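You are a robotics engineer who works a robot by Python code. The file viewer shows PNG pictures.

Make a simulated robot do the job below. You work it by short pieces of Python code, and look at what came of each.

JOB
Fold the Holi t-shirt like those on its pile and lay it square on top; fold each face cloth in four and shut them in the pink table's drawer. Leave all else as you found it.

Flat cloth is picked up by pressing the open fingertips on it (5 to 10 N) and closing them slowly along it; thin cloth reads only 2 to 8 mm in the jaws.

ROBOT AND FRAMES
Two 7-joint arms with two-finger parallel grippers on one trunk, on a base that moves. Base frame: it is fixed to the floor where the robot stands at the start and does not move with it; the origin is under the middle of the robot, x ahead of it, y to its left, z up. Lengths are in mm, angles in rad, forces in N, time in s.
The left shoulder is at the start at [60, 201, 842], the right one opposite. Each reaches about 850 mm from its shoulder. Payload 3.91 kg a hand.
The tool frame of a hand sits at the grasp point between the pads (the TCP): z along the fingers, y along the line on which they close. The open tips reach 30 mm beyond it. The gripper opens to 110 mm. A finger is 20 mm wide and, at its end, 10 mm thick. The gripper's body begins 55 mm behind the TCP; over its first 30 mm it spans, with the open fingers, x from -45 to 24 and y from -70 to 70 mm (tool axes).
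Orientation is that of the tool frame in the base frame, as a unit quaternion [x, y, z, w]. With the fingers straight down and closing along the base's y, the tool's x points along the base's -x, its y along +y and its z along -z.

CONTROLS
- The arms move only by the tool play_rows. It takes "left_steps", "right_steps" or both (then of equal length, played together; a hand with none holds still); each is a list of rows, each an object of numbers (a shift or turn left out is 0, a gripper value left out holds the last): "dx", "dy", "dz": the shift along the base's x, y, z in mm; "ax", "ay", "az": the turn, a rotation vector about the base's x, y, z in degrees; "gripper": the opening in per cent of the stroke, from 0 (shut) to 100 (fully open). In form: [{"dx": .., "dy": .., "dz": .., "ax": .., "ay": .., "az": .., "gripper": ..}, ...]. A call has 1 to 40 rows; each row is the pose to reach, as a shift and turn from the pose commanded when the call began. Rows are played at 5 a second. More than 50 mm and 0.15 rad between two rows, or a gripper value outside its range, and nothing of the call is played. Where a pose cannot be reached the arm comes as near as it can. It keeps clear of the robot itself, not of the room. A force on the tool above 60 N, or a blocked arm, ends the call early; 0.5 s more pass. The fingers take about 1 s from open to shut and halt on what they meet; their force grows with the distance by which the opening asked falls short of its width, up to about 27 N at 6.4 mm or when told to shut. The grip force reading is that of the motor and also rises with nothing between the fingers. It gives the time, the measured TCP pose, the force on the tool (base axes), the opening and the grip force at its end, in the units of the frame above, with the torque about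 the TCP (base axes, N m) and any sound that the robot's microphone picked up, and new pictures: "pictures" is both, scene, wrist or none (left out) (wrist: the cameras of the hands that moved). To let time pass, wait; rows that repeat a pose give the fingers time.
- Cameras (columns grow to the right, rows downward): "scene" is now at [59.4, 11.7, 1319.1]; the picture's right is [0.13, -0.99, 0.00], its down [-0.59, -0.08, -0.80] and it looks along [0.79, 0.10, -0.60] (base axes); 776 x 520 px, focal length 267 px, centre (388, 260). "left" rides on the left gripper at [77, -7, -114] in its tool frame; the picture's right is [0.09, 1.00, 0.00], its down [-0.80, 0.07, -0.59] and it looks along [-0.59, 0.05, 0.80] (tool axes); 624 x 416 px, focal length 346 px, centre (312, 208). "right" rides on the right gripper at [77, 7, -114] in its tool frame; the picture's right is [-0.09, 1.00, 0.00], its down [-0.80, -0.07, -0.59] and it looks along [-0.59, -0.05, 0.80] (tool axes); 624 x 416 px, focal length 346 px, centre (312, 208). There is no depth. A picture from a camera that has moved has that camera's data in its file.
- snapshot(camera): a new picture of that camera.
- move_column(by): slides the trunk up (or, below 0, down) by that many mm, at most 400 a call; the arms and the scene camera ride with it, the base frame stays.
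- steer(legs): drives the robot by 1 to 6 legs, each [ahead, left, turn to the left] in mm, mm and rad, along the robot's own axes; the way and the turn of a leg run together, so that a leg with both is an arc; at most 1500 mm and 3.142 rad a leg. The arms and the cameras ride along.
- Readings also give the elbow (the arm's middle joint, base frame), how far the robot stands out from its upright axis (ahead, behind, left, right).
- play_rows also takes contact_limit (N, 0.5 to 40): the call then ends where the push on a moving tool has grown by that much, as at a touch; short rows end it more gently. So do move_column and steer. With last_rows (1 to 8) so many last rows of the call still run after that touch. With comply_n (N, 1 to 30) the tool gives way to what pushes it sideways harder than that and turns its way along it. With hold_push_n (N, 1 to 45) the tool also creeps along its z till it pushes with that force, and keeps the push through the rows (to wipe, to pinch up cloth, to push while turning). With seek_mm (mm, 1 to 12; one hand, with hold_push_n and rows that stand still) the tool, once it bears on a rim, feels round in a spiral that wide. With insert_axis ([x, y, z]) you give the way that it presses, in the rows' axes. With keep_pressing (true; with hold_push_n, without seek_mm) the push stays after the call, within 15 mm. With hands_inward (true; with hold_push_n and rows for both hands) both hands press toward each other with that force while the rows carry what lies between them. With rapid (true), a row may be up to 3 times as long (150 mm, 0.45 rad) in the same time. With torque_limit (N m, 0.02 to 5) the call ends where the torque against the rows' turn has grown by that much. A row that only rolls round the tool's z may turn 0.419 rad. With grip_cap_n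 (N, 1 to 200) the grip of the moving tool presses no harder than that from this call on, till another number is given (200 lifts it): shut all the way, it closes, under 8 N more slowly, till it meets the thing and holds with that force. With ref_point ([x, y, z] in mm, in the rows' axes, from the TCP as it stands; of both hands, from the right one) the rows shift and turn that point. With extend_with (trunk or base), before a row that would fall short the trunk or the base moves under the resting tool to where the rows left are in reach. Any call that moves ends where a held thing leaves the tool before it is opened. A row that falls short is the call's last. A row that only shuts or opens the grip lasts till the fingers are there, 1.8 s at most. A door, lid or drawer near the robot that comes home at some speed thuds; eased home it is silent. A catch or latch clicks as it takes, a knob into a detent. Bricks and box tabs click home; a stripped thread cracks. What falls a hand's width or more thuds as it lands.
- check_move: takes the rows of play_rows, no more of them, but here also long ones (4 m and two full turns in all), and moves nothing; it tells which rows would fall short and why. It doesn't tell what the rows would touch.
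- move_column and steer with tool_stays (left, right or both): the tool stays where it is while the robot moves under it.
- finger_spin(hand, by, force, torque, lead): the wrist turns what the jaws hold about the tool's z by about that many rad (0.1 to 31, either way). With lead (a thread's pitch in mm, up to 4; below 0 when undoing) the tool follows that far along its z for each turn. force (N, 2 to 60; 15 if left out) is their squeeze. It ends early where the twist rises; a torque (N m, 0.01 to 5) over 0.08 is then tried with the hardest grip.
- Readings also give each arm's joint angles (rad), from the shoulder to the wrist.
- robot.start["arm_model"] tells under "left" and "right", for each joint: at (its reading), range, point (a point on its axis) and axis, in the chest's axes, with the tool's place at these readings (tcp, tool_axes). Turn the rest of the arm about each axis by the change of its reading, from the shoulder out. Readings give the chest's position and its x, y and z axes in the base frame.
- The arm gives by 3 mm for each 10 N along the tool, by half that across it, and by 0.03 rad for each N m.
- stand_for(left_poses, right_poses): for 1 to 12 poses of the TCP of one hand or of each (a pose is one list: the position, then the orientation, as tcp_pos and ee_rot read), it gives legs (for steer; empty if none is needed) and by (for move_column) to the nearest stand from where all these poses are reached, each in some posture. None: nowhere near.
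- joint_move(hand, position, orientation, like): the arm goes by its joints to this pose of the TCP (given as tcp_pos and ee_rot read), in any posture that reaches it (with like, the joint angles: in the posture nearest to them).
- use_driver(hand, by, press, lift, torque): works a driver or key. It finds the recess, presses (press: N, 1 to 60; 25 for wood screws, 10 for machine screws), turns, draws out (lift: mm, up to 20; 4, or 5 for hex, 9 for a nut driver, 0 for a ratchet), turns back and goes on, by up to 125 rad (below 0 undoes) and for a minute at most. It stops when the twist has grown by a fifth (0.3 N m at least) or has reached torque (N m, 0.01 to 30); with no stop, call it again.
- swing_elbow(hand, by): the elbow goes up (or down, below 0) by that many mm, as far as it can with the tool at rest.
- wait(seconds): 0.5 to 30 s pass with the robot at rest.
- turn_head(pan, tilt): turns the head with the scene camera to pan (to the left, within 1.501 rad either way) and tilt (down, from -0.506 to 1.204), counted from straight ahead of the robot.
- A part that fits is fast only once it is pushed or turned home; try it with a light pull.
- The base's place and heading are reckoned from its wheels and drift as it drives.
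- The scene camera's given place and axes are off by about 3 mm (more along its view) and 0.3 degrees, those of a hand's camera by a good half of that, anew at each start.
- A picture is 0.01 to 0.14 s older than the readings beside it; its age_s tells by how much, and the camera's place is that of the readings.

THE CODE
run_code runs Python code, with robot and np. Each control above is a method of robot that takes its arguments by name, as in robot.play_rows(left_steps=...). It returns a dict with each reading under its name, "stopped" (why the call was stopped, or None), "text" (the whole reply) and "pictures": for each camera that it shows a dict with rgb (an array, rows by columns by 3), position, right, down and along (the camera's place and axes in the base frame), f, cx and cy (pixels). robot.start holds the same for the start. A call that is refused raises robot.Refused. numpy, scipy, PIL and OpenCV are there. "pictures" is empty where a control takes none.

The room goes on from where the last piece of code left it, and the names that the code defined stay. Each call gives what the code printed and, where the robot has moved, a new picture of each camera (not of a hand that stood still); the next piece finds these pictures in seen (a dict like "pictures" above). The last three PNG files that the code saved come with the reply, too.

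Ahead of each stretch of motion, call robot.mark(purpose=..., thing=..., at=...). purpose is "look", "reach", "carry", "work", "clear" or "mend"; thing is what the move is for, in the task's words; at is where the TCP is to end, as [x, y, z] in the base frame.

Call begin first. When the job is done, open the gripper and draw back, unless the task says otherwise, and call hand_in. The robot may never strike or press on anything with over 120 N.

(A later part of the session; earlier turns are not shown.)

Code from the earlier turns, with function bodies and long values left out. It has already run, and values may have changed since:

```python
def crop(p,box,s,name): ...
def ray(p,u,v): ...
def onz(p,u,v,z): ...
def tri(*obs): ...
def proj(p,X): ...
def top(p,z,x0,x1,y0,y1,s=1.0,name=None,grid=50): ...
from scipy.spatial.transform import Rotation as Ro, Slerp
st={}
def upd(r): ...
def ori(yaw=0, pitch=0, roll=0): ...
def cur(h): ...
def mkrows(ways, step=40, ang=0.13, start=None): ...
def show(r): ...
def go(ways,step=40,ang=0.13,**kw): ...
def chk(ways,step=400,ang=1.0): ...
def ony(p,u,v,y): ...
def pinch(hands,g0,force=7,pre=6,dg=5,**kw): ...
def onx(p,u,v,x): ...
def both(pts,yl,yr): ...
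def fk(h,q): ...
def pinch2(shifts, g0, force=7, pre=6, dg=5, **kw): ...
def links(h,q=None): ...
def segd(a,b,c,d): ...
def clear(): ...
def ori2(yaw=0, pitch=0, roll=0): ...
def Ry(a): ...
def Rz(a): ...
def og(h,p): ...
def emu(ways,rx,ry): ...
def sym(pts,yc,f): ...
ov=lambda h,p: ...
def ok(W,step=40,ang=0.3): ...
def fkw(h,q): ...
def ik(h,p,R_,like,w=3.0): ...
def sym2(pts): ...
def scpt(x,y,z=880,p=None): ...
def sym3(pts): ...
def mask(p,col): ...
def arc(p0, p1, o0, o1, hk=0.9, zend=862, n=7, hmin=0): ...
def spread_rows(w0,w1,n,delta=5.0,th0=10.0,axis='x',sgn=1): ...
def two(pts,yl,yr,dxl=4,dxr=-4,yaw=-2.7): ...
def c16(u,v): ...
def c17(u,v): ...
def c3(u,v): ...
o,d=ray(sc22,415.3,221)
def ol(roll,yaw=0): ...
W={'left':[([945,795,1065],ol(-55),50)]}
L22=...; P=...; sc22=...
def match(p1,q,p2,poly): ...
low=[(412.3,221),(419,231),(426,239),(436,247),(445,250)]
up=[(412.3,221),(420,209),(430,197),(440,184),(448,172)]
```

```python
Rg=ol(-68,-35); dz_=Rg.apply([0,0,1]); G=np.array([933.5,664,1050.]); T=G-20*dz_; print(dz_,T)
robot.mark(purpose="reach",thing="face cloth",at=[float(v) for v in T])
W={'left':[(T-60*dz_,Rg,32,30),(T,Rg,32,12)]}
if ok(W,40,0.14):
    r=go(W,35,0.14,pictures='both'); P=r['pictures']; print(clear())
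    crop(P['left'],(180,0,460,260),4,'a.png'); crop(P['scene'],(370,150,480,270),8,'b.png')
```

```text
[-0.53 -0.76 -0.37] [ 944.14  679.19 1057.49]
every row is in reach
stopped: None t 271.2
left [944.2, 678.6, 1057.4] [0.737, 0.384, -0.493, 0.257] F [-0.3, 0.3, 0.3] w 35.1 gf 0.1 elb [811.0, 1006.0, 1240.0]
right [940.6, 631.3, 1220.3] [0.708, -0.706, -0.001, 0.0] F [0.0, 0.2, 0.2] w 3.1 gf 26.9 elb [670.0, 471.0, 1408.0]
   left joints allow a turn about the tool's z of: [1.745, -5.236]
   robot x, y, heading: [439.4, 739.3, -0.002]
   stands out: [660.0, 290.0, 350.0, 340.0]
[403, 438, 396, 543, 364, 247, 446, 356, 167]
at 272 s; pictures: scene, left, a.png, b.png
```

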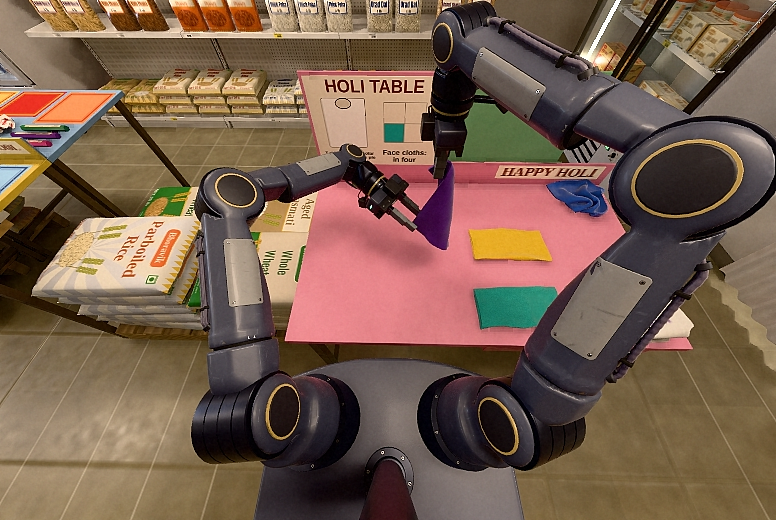

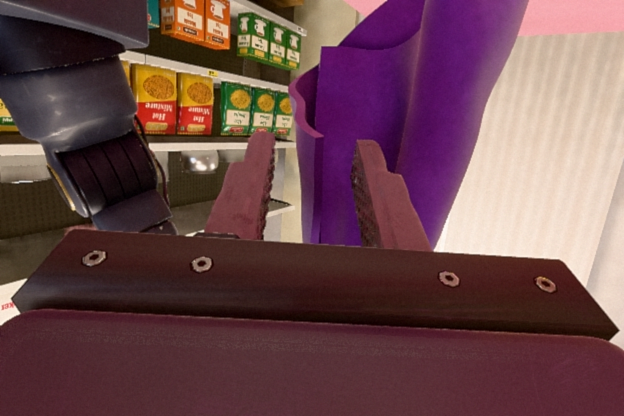

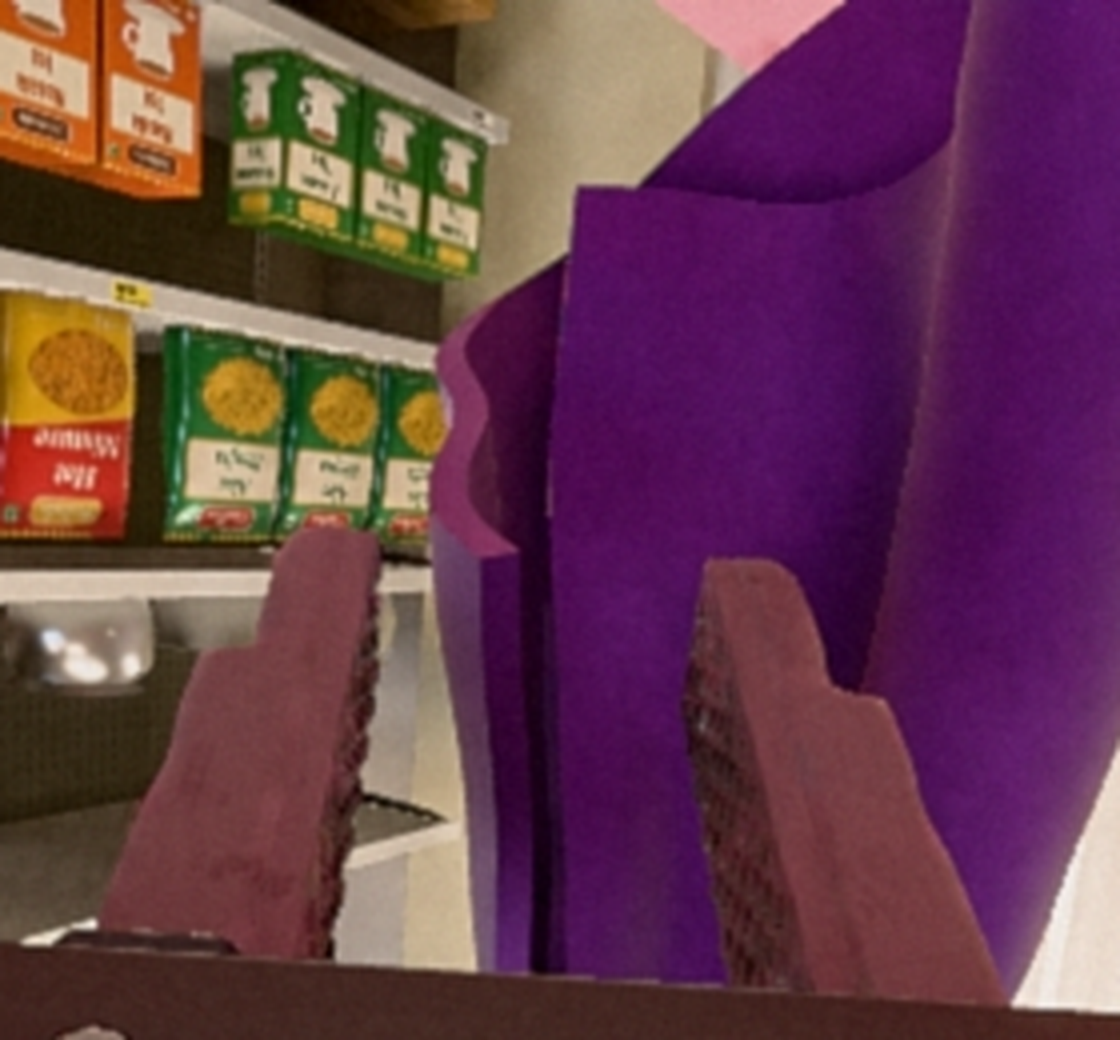

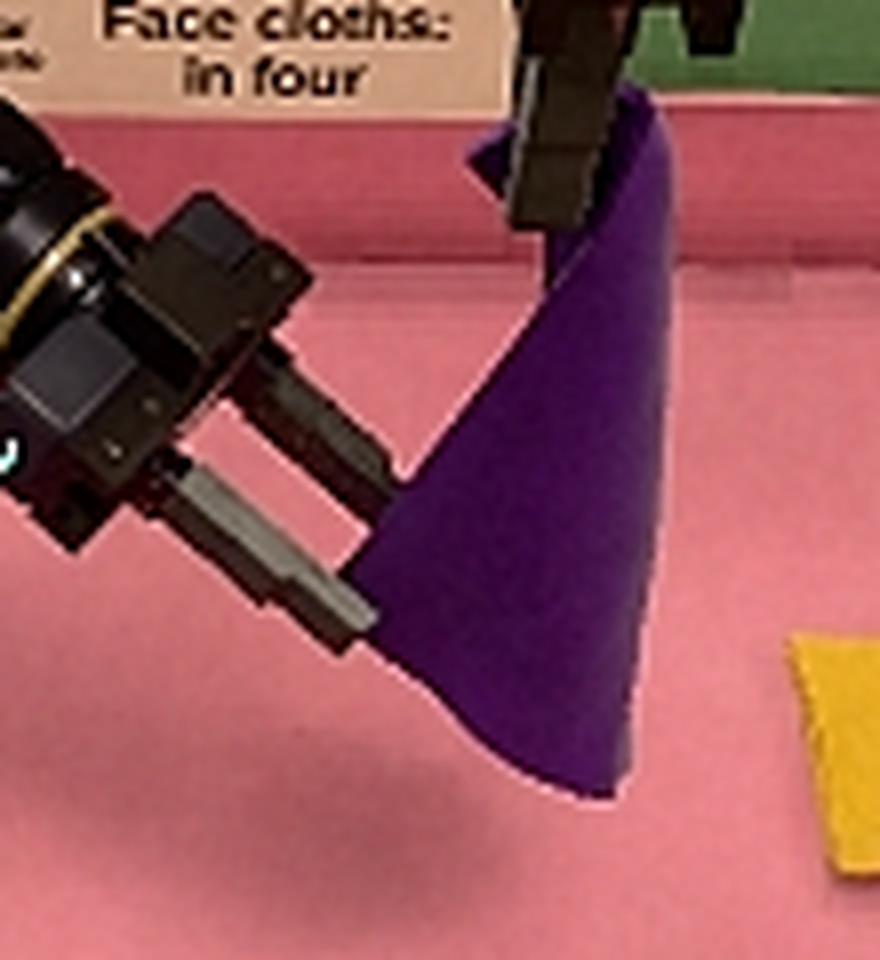

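```python
import inspect
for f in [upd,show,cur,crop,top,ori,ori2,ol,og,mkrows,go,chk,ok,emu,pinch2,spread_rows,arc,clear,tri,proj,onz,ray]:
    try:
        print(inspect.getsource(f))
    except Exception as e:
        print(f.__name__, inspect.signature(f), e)
show()
```

```text
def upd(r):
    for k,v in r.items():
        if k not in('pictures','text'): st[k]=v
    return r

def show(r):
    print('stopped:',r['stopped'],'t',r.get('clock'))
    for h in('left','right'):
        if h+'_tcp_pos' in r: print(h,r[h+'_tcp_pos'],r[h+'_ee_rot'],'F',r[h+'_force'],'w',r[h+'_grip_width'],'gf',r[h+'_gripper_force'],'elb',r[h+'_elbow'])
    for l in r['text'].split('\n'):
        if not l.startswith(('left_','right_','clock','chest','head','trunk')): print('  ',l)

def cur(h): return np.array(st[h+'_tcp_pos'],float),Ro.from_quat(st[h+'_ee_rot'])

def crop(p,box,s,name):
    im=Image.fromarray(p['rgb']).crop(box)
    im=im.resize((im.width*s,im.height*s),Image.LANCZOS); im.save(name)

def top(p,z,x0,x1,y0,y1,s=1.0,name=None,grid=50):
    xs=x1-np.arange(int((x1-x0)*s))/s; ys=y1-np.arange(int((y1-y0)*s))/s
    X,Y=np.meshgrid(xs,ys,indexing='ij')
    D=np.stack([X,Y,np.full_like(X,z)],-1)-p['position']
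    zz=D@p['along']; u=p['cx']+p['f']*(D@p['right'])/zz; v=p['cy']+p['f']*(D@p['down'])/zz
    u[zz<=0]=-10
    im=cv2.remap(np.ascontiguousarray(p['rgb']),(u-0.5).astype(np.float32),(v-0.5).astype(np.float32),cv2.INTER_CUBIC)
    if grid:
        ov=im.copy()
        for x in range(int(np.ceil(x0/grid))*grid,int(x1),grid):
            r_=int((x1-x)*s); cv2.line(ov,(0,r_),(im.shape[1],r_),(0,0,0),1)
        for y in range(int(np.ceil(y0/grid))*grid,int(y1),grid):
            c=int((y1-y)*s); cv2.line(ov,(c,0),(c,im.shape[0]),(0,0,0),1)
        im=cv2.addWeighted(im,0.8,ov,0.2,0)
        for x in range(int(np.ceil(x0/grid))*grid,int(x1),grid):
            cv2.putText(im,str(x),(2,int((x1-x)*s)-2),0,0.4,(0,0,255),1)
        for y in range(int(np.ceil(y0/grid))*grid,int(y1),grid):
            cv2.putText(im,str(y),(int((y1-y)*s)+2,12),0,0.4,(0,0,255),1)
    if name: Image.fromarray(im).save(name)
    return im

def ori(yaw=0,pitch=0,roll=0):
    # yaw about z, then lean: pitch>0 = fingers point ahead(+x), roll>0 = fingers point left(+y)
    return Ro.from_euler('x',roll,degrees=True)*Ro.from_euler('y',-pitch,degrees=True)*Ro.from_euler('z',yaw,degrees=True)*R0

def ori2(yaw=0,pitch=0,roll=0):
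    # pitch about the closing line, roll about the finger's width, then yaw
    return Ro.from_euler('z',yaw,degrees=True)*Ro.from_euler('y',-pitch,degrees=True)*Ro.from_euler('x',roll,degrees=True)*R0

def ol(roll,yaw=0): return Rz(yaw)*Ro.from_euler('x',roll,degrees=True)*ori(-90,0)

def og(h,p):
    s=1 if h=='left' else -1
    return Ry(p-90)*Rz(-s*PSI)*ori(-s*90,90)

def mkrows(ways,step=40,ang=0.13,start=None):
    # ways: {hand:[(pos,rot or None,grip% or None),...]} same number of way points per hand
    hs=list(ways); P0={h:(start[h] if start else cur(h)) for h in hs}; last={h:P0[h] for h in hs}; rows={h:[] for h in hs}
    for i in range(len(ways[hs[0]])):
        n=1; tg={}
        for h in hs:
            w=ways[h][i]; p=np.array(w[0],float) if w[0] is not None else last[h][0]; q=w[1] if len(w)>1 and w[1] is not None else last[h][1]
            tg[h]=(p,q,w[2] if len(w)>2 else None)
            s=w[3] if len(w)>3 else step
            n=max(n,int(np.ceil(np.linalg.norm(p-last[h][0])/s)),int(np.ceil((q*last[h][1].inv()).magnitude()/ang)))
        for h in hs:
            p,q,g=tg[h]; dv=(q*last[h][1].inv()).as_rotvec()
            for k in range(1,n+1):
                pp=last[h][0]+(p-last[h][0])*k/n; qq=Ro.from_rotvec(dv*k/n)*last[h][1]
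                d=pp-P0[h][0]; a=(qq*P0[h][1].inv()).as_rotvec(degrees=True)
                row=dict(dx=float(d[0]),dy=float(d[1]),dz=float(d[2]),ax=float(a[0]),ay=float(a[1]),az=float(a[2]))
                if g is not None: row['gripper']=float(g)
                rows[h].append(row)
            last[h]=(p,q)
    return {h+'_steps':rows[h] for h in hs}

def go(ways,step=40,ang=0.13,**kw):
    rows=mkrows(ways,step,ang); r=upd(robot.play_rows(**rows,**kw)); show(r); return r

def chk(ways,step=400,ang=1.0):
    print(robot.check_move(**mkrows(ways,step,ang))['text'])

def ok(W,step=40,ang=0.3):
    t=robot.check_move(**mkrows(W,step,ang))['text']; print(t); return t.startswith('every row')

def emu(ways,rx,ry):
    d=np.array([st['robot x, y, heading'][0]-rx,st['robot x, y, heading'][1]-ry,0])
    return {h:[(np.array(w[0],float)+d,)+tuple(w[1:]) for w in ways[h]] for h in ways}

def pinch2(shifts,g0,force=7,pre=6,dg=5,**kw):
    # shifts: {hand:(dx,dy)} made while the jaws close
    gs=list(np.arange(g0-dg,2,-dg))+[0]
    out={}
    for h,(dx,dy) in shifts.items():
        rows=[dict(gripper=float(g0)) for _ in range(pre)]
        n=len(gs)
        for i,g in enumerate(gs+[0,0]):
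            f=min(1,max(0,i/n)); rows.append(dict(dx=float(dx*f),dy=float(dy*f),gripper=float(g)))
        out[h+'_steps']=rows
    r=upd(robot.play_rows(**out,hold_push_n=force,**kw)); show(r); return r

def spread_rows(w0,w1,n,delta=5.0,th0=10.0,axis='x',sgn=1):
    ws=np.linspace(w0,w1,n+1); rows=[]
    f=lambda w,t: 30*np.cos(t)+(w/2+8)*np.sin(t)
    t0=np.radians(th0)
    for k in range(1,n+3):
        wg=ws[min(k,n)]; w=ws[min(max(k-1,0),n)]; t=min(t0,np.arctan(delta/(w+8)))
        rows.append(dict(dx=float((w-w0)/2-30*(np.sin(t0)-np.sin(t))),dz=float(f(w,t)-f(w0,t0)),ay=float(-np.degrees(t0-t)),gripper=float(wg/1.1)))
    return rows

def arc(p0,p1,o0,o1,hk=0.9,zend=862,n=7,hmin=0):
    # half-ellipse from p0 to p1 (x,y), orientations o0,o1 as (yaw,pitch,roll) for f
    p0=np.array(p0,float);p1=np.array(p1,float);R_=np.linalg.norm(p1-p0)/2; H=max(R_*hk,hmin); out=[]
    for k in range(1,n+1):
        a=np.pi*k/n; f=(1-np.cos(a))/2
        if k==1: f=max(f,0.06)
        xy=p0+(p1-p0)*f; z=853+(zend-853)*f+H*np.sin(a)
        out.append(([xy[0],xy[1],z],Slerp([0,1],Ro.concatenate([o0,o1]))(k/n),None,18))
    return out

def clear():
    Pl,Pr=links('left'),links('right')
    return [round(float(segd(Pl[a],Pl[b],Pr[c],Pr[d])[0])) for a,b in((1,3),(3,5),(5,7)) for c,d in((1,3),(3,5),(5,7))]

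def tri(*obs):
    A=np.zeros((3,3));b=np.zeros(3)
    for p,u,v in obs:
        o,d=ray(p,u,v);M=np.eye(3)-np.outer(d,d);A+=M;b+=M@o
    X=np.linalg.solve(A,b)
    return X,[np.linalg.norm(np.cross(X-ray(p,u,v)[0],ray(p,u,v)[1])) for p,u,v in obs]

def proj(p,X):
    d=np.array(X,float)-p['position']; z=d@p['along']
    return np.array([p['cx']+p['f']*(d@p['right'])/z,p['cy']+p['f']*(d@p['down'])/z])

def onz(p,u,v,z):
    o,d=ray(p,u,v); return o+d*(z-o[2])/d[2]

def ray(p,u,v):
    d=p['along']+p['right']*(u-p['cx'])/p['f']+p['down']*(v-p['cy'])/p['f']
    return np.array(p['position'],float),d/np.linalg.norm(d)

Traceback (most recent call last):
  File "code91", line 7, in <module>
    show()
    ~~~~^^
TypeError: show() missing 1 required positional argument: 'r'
at 272 s; pictures: none, as the robot has not moved
```

```python
S=robot.snapshot(camera='scene')['pictures']['scene']
L=robot.snapshot(camera='left')['pictures']['left']
Rr=robot.snapshot(camera='right')['pictures']['right']
crop(S,(200,40,560,400),3,'s.png'); crop(L,(0,0,624,416),2,'l.png'); crop(Rr,(0,0,624,416),2,'r.png')
for k,v in st.items(): print(k,v)
print(clear())
```

```text
stopped None
clock 271.2
left_tcp_pos [944.2, 678.6, 1057.4]
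left_ee_rot [0.737, 0.384, -0.493, 0.257]
left_force [-0.3, 0.3, 0.3]
left_torque [0.02, -0.05, 0.05]
left_grip_width 35.1
left_gripper_force 0.1
left_joint angles [0.079, 1.162, 0.557, 1.077, 0.283, 1.433, -1.878]
left_elbow [811.0, 1006.0, 1240.0]
right_tcp_pos [940.6, 631.3, 1220.3]
right_ee_rot [0.708, -0.706, -0.001, 0.0]
right_force [0.0, 0.2, 0.2]
right_torque [-0.01, 0.01, 0.02]
right_grip_width 3.1
right_gripper_force 26.9
right_joint angles [-0.225, 0.536, 0.328, 1.182, -0.466, 1.628, -1.031]
right_elbow [670.0, 471.0, 1408.0]
trunk travel left (down, up) [-566.0, 24.0]
robot x, y, heading [439.4, 739.3, -0.002]
stands out [660.0, 290.0, 350.0, 340.0]
chest position [444.6, 735.4, 1121.8]
chest axes [[1.0, 0.0019, -0.0026], [-0.0019, 1.0, 0.0002], [0.0026, -0.0002, 1.0]]
head pan, tilt [0.0, 1.0]
arm_model {'left': {'at': [0.0672, 0.40561, -0.08063, 0.98978, -0.31678, 1.68965, -0.18832], 'range': [[-2.25147, 2.25147], [-1.46608, 2.05949], [-2.56563, 2.56563], [0.03491, 2.6529], [-2.86234, 2.86234], [-2.00713, 2.00713], [-3.00197, 3.00197]], 'point': [[58.5, 145.8, -150.8], [58.2, 200.9, 0.5], [97.9, 235.4, 87.2], [190.6, 315.7, 289.5], [288.0, 334.2, 301.6], [494.9, 373.5, 327.4], [495.1, 373.5, 257.4]], 'axis': [[-0.0021, 0.3424, 0.9396], [-0.0665, 0.9374, -0.3418], [-0.3919, -0.3395, -0.8551], [-0.1402, 0.9406, -0.3093], [-0.9752, -0.1852, -0.1214], [-0.1866, 0.9824, 0.0], [-0.0028, -0.0005, 1.0]], 'slides': [False, False, False, False, False, False, False], 'tcp': [495.4, 373.6, 122.4], 'tool_axes': [[-1.0, 0.0006, -0.0027], [0.0005, 1.0, 0.0005], [0.0028, 0.0005, -1.0]]}, 'right': {'at': [-0.36669, 0.65066, -0.18396, 1.15925, -0.23335, 1.42, 0.26302], 'range': [[-2.25147, 2.25147], [-1.46608, 2.05949], [-2.56563, 2.56563], [0.03491, 2.6529], [-2.86234, 2.86234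], [-2.00713, 2.00713], [-3.00197, 3.00197]], 'point': [[58.5, -146.6, -150.9], [58.2, -201.9, 0.2], [115.3, -208.9, 83.7], [248.6, -225.3, 278.5], [344.1, -200.0, 263.8], [546.9, -146.1, 232.6], [547.1, -146.0, 162.6]], 'axis': [[0.0021, 0.3434, -0.9392], [-0.3592, 0.8768, 0.3198], [0.5636, -0.0694, 0.8231], [-0.217, 0.949, 0.2285], [0.956, 0.254, -0.1472], [-0.2568, 0.9665, -0.0002], [0.0031, 0.0006, -1.0]], 'slides': [False, False, False, False, False, False, False], 'tcp': [547.5, -145.9, 27.6], 'tool_axes': [[-1.0, 0.0032, -0.0031], [0.0032, 1.0, 0.0006], [0.0031, 0.0006, -1.0]]}}
left joints allow a turn about the tool's z of [1.745, -5.236]
right joints allow a turn about the tool's z of [4.363, -2.094]
left_mean force [-0.51, -0.08, 0.14]
right_mean force [-0.03, 0.25, 0.53]
left_still pressing with 7
right_still pressing with 7
the left upper arm leant on something, up to 30 N 
the right forearm leant on something, up to 17 N 
left hand out of reach, approached as far as the arm can row 11 (row 11: joint 7 at its end (1 is at the shoulder); short by 12.0 mm and 0.105 rad)
[403, 438, 396, 543, 364, 247, 446, 356, 167]
at 272 s; pictures: s.png, l.png, r.png
```

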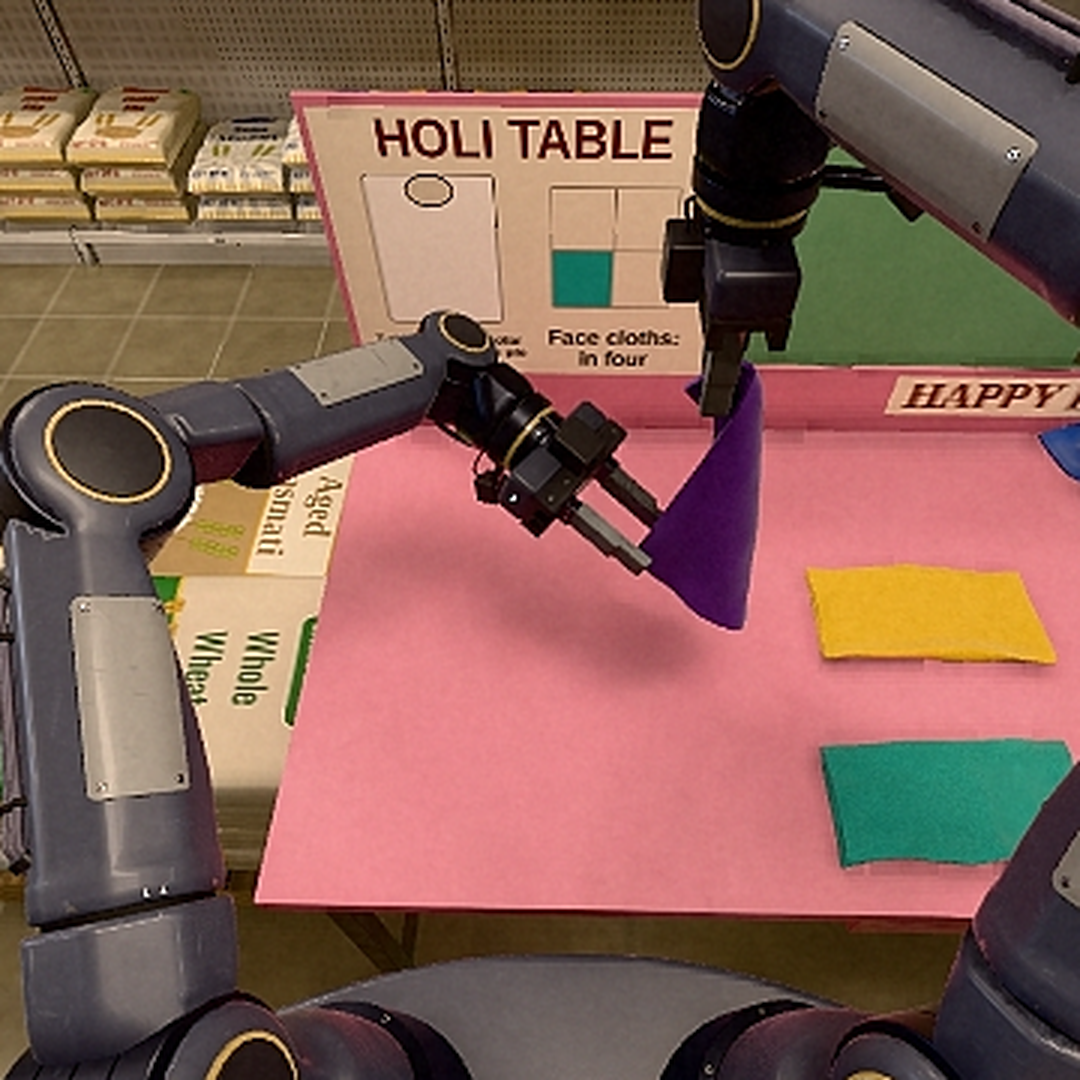

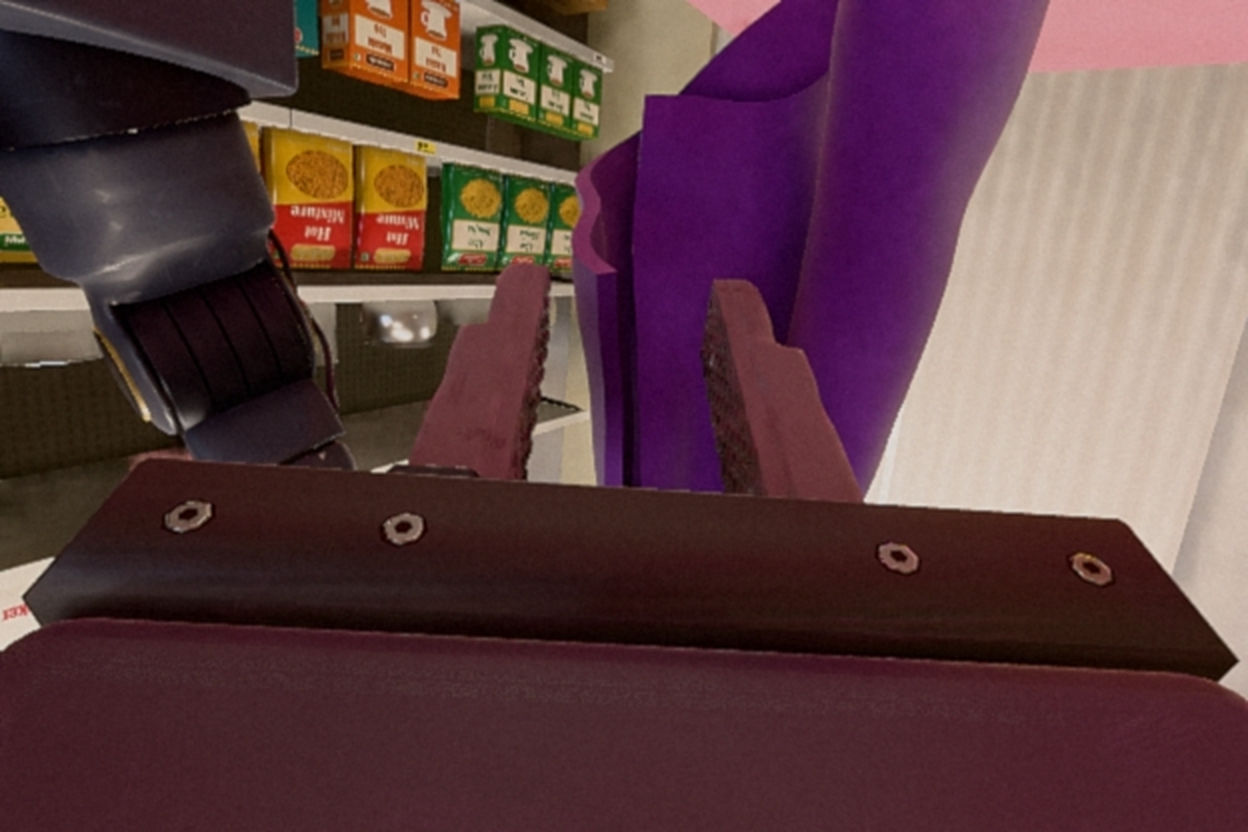

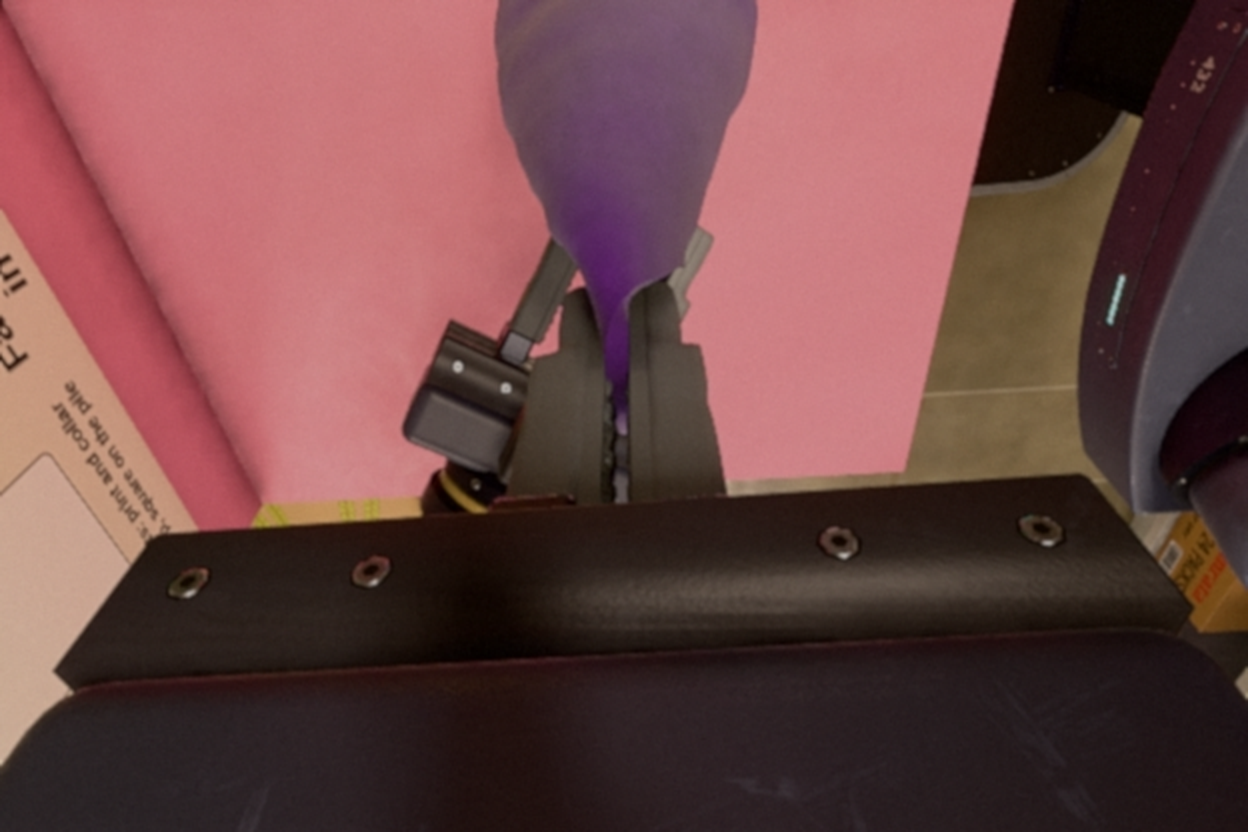

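```python
pl,ql=cur('left'); zt=ql.apply([0,0,1]); xt=ql.apply([1,0,0])
tgt=pl+6*zt-2*xt
robot.mark(purpose='reach',thing='purple face cloth, second corner',at=[float(v) for v in tgt])
d=tgt-pl
rows=[dict(dx=float(d[0]),dy=float(d[1]),dz=float(d[2]),gripper=g) for g in (30.,15.,0.)]
r=upd(robot.play_rows(left_steps=rows,pictures='both')); show(r)
S=r['pictures']['scene']; crop(S,(300,100,500,300),5,'s.png')
```

```text
stopped: None t 273.2
left [941.0, 673.9, 1057.1] [0.736, 0.385, -0.494, 0.257] F [-0.2, 0.3, 0.2] w 3.1 gf 26.9 elb [811.0, 1005.0, 1241.0]
right [940.6, 631.4, 1220.3] [0.708, -0.706, -0.001, 0.0] F [-0.1, 0.3, 0.0] w 3.1 gf 27.1 elb [670.0, 471.0, 1408.0]
   left joints allow a turn about the tool's z of: [1.745, -5.236]
   robot x, y, heading: [439.4, 739.4, -0.002]
   stands out: [660.0, 290.0, 350.0, 340.0]
at 274 s; pictures: scene, left, s.png
```

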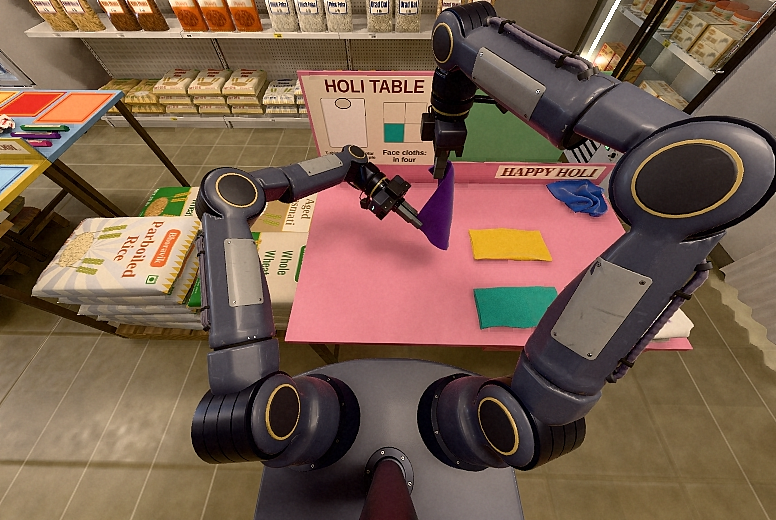

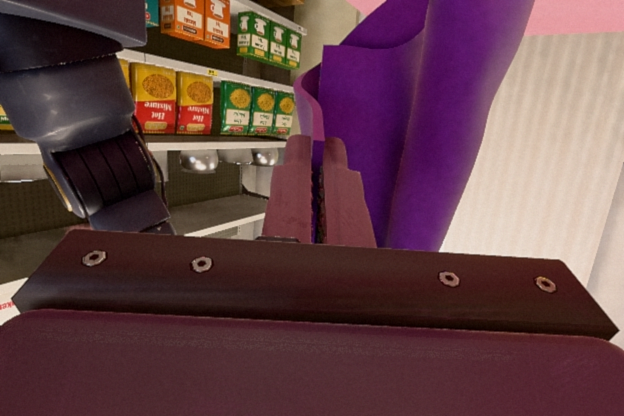

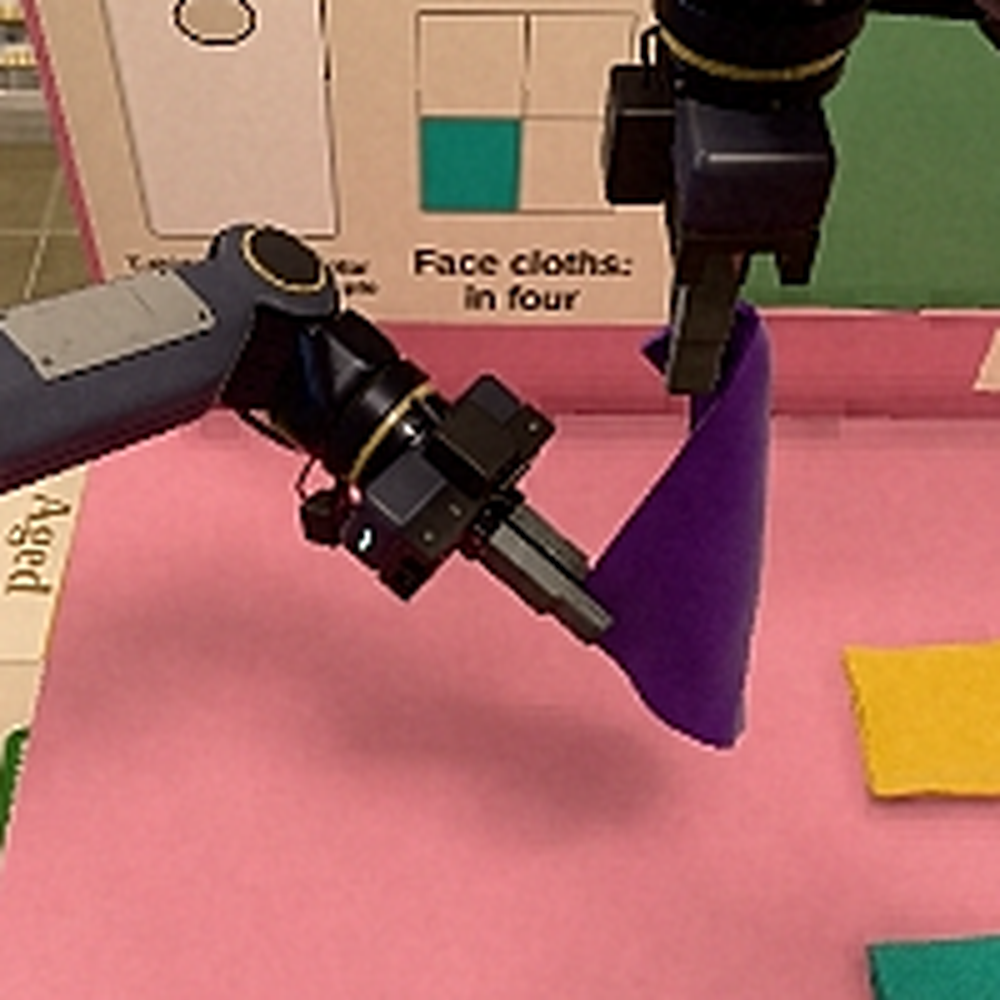

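```python
W={'right':[((941,631,1205),ori(45,0),0),((941,631,1185),ori(0,0),0),((941,631,1165),ori(-45,0),0),((941,631,1140),ori(-90,0),0)],
   'left':[((941,720,1062),ol(-50,-20),0),((941,770,1078),ol(-35,-10),0),((941,812,1107),ol(-17,0),0),((941,835,1140),ol(0,0),0)]}
rows=mkrows(W,40,0.14); print(len(rows['left_steps']))
if ok(W,40,0.14):
    robot.mark(purpose='work',thing='purple face cloth: spread it',at=[941,835,1140])
    r=go(W,40,0.14,pictures='both'); print(clear())
    S=r['pictures']['scene']; crop(S,(250,80,520,350),4,'s.png')
```

```text
24
right hand would fall short: row 24 (row 24: joint 6, 7 at its end (1 is at the shoulder); short by 1.0 mm and 0.663 rad; another posture of the arm reaches the last pose; with extend_with the robot looks for a place from which the rows are in reach)
at 274 s; pictures: scene
```

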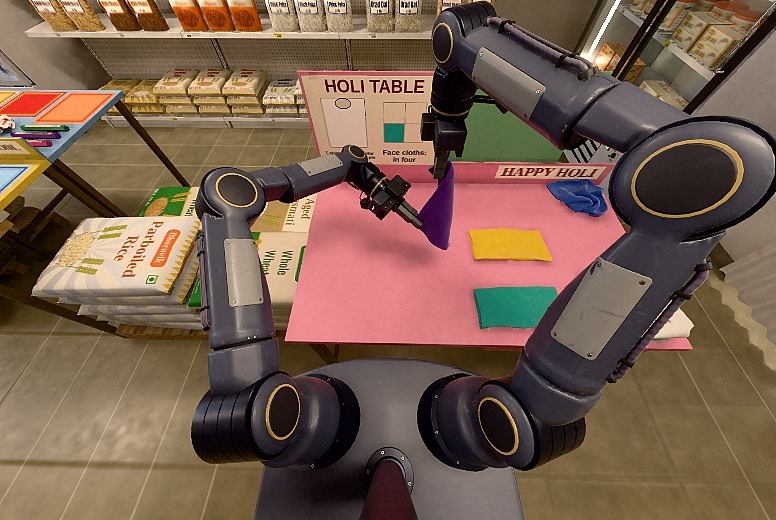

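```python
W['right'][-1]=((941,631,1140),ori(-86,0),0)
rows=mkrows(W,40,0.14); print(rows['right_steps'][-2:])
if ok(W,40,0.14):
    robot.mark(purpose='work',thing='purple face cloth: spread it',at=[941,835,1140])
    r=go(W,40,0.14,pictures='both'); print(clear())
    S=r['pictures']['scene']; crop(S,(250,80,520,350),4,'s.png')
```

```text
[{'dx': 0.39999999999997726, 'dy': -0.39999999999997726, 'dz': -76.13333333333321, 'ax': -0.1310889510451505, 'ay': 0.10838199795459201, 'az': -169.3286678959085, 'gripper': 0.0}, {'dx': 0.39999999999997726, 'dy': -0.39999999999997726, 'dz': -80.29999999999995, 'ax': -0.12892836130480217, 'ay': 0.12022764194773515, 'az': -176.16199501890094, 'gripper': 0.0}]
every row is in reach
stopped: None t 278.9
left [941.1, 835.3, 1139.7] [0.71, 0.705, -0.002, -0.001] F [-0.7, -0.2, 0.0] w 2.9 gf 27.8 elb [670.0, 978.0, 1412.0]
right [940.8, 631.8, 1140.1] [0.683, 0.73, -0.001, 0.002] F [0.1, 0.2, 0.3] w 2.9 gf 26.4 elb [655.0, 526.0, 1424.0]
   left joints allow a turn about the tool's z of: [2.094, -5.061]
   right joints allow a turn about the tool's z of: [1.92, -5.236]
   robot x, y, heading: [439.4, 739.4, -0.002]
   stands out: [560.0, 290.0, 310.0, 300.0]
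[403, 420, 443, 411, 204, 204, 428, 204, 204]
at 279 s; pictures: scene, right, left, s.png
```

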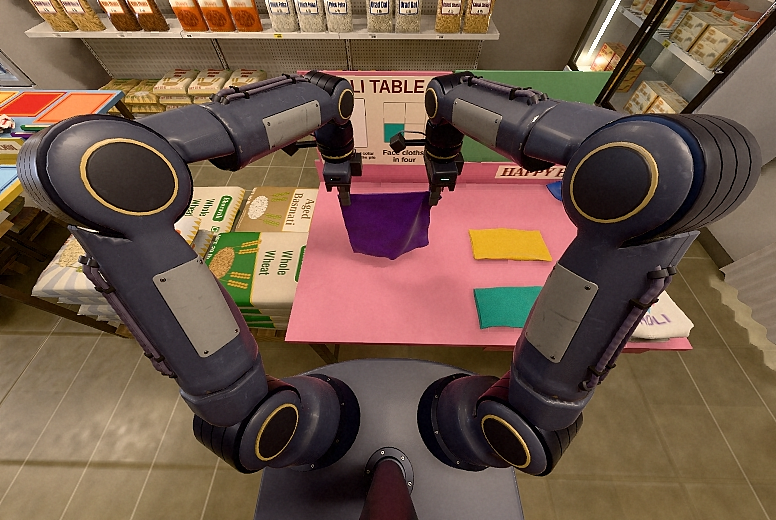

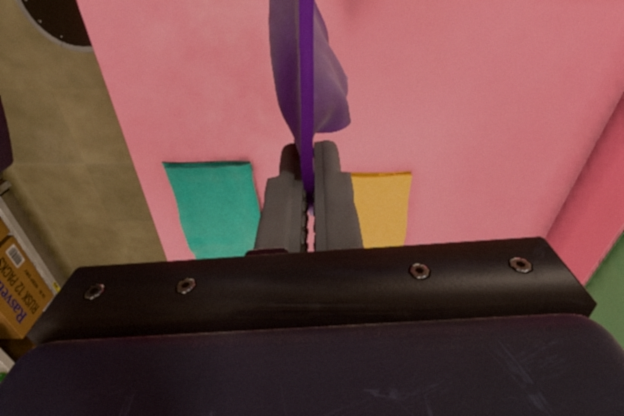

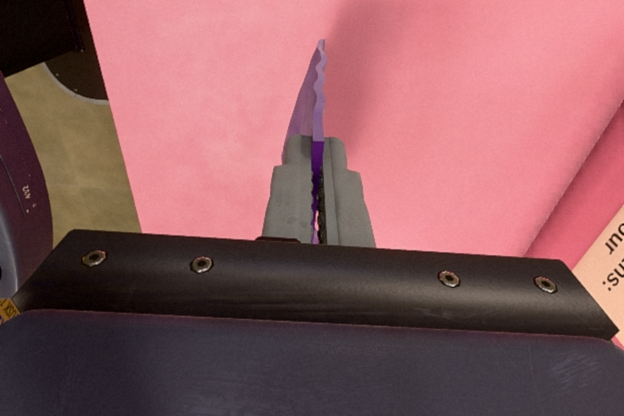

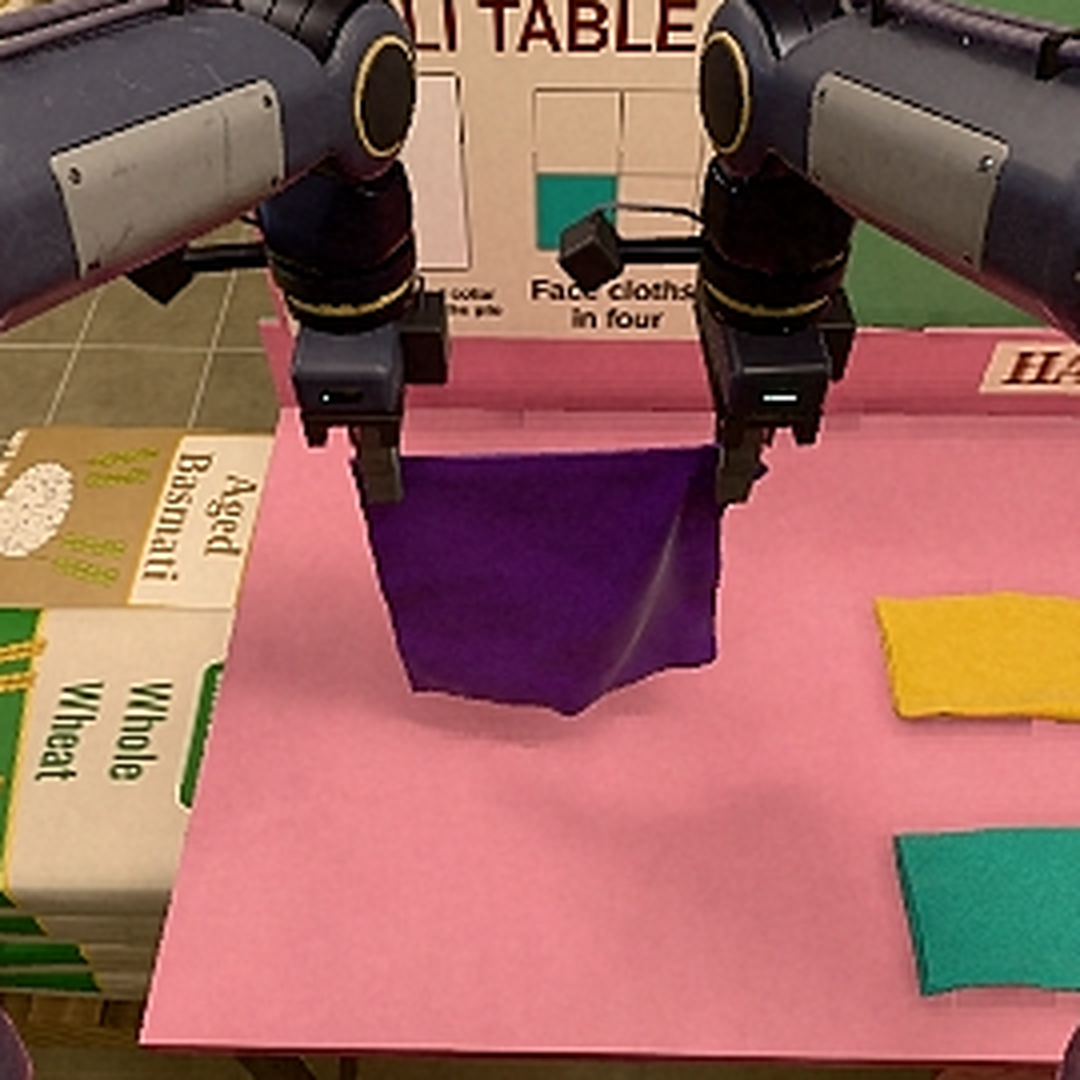

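```python
S=r['pictures']['scene'];L=r['pictures']['left'];Rr=r['pictures']['right']
for n,(u,v) in dict(TL=(352,460),TR=(768,468),TRin=(715,447),TLin=(402,458),BL=(413,690),BR=(715,660),ridge=(572,714),Redge=(718,520)).items():
    print(n,onx(S,250+u/4,80+v/4,941).round())
print(tri((S,250+413/4,80+690/4),(L,323,39)))
print(tri((S,250+715/4,80+660/4),(Rr,349,125)))
crop(Rr,(200,0,420,240),4,'r.png')
```

```text
TL [ 941.  851. 1134.]
TR [ 941.  611. 1128.]
TRin [ 941.  644. 1144.]
TLin [ 941.  822. 1136.]
BL [941. 842. 900.]
BR [941. 617. 939.]
ridge [941. 720. 866.]
Redge [ 941.  634. 1085.]
(array([950.06, 843.92, 886.13]), [np.float64(0.2558079764986731), np.float64(0.25580797649844034)])
(array([967.82, 591.82, 923.15]), [np.float64(24.570615129544752), np.float64(24.57061512954479)])
at 279 s; pictures: r.png
```

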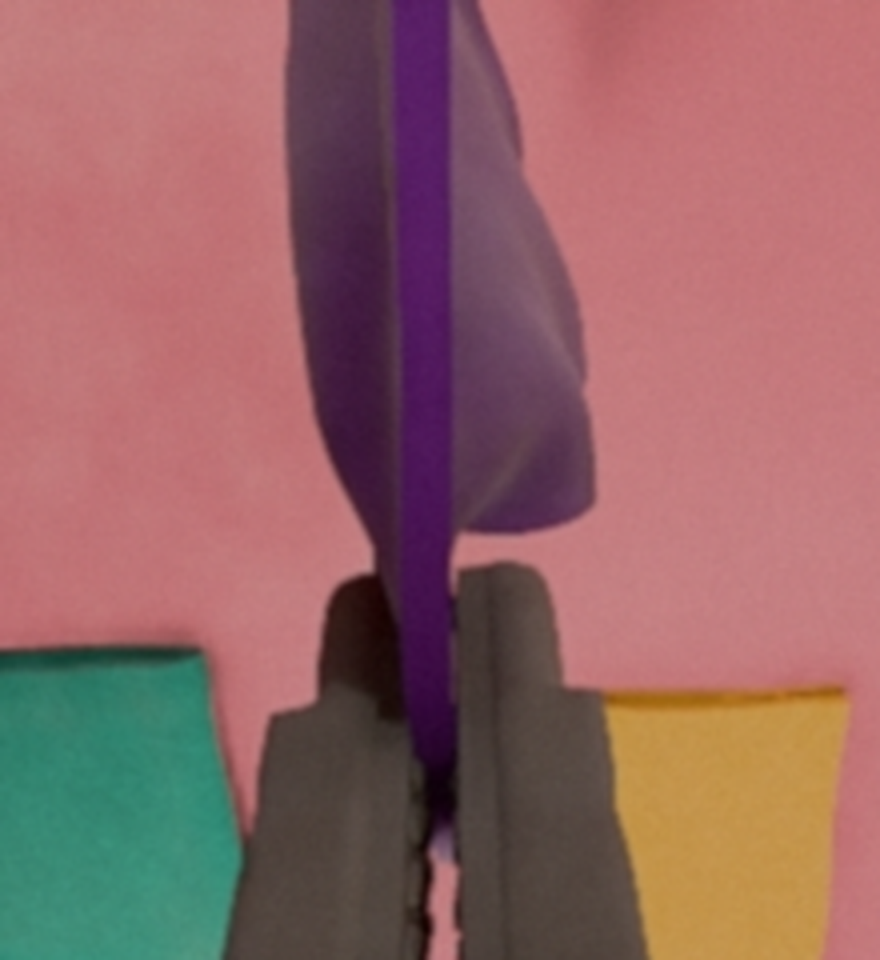

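```python
def opr(p,roll): return Ro.from_euler('y',-p,degrees=True)*Ro.from_euler('x',roll,degrees=True)*ori(-90,0)
path=[(945,1085,0,-12),(985,1040,0,-18),(1040,990,0,-18),(1075,955,5,-18),(1085,938,12,-18)]
W={'left':[((x,836,z),opr(p,0),0) for x,z,p,ro in path],'right':[((x,630,z),opr(p,ro),0) for x,z,p,ro in path]}
W2={'left':W['left']+[((1030,836,915),opr(32,0),0),((965,836,858),opr(44,0),0)],'right':W['right']+[((1030,630,915),opr(32,-18),0),((965,630,858),opr(44,-18),0)]}
if ok(W2,25,0.14):
    robot.mark(purpose='work',thing='purple face cloth: lay its lower half flat',at=[1085,836,938])
    r=go(W,22,0.14,pictures='both'); print(clear())
    S=r['pictures']['scene']; crop(S,(280,110,490,320),5,'s.png'); top(S,825,800,1200,550,950,2,'t.png')
```

```text
every row is in reach
stopped: None t 284.1
left [1085.4, 836.2, 938.0] [0.702, 0.704, 0.073, 0.075] F [-0.4, -0.5, 0.2] w 2.9 gf 27.3 elb [790.0, 938.0, 1298.0]
right [1084.6, 629.8, 938.1] [0.707, 0.683, -0.038, 0.182] F [-0.1, 0.5, 0.2] w 2.9 gf 27.6 elb [782.0, 623.0, 1290.0]
   left joints allow a turn about the tool's z of: [2.094, -4.887]
   right joints allow a turn about the tool's z of: [1.396, -5.411]
   robot x, y, heading: [439.4, 739.4, -0.002]
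   stands out: [690.0, 290.0, 290.0, 300.0]
[315, 306, 389, 298, 144, 144, 366, 143, 143]
at 284 s; pictures: scene, right, left, s.png, t.png
```

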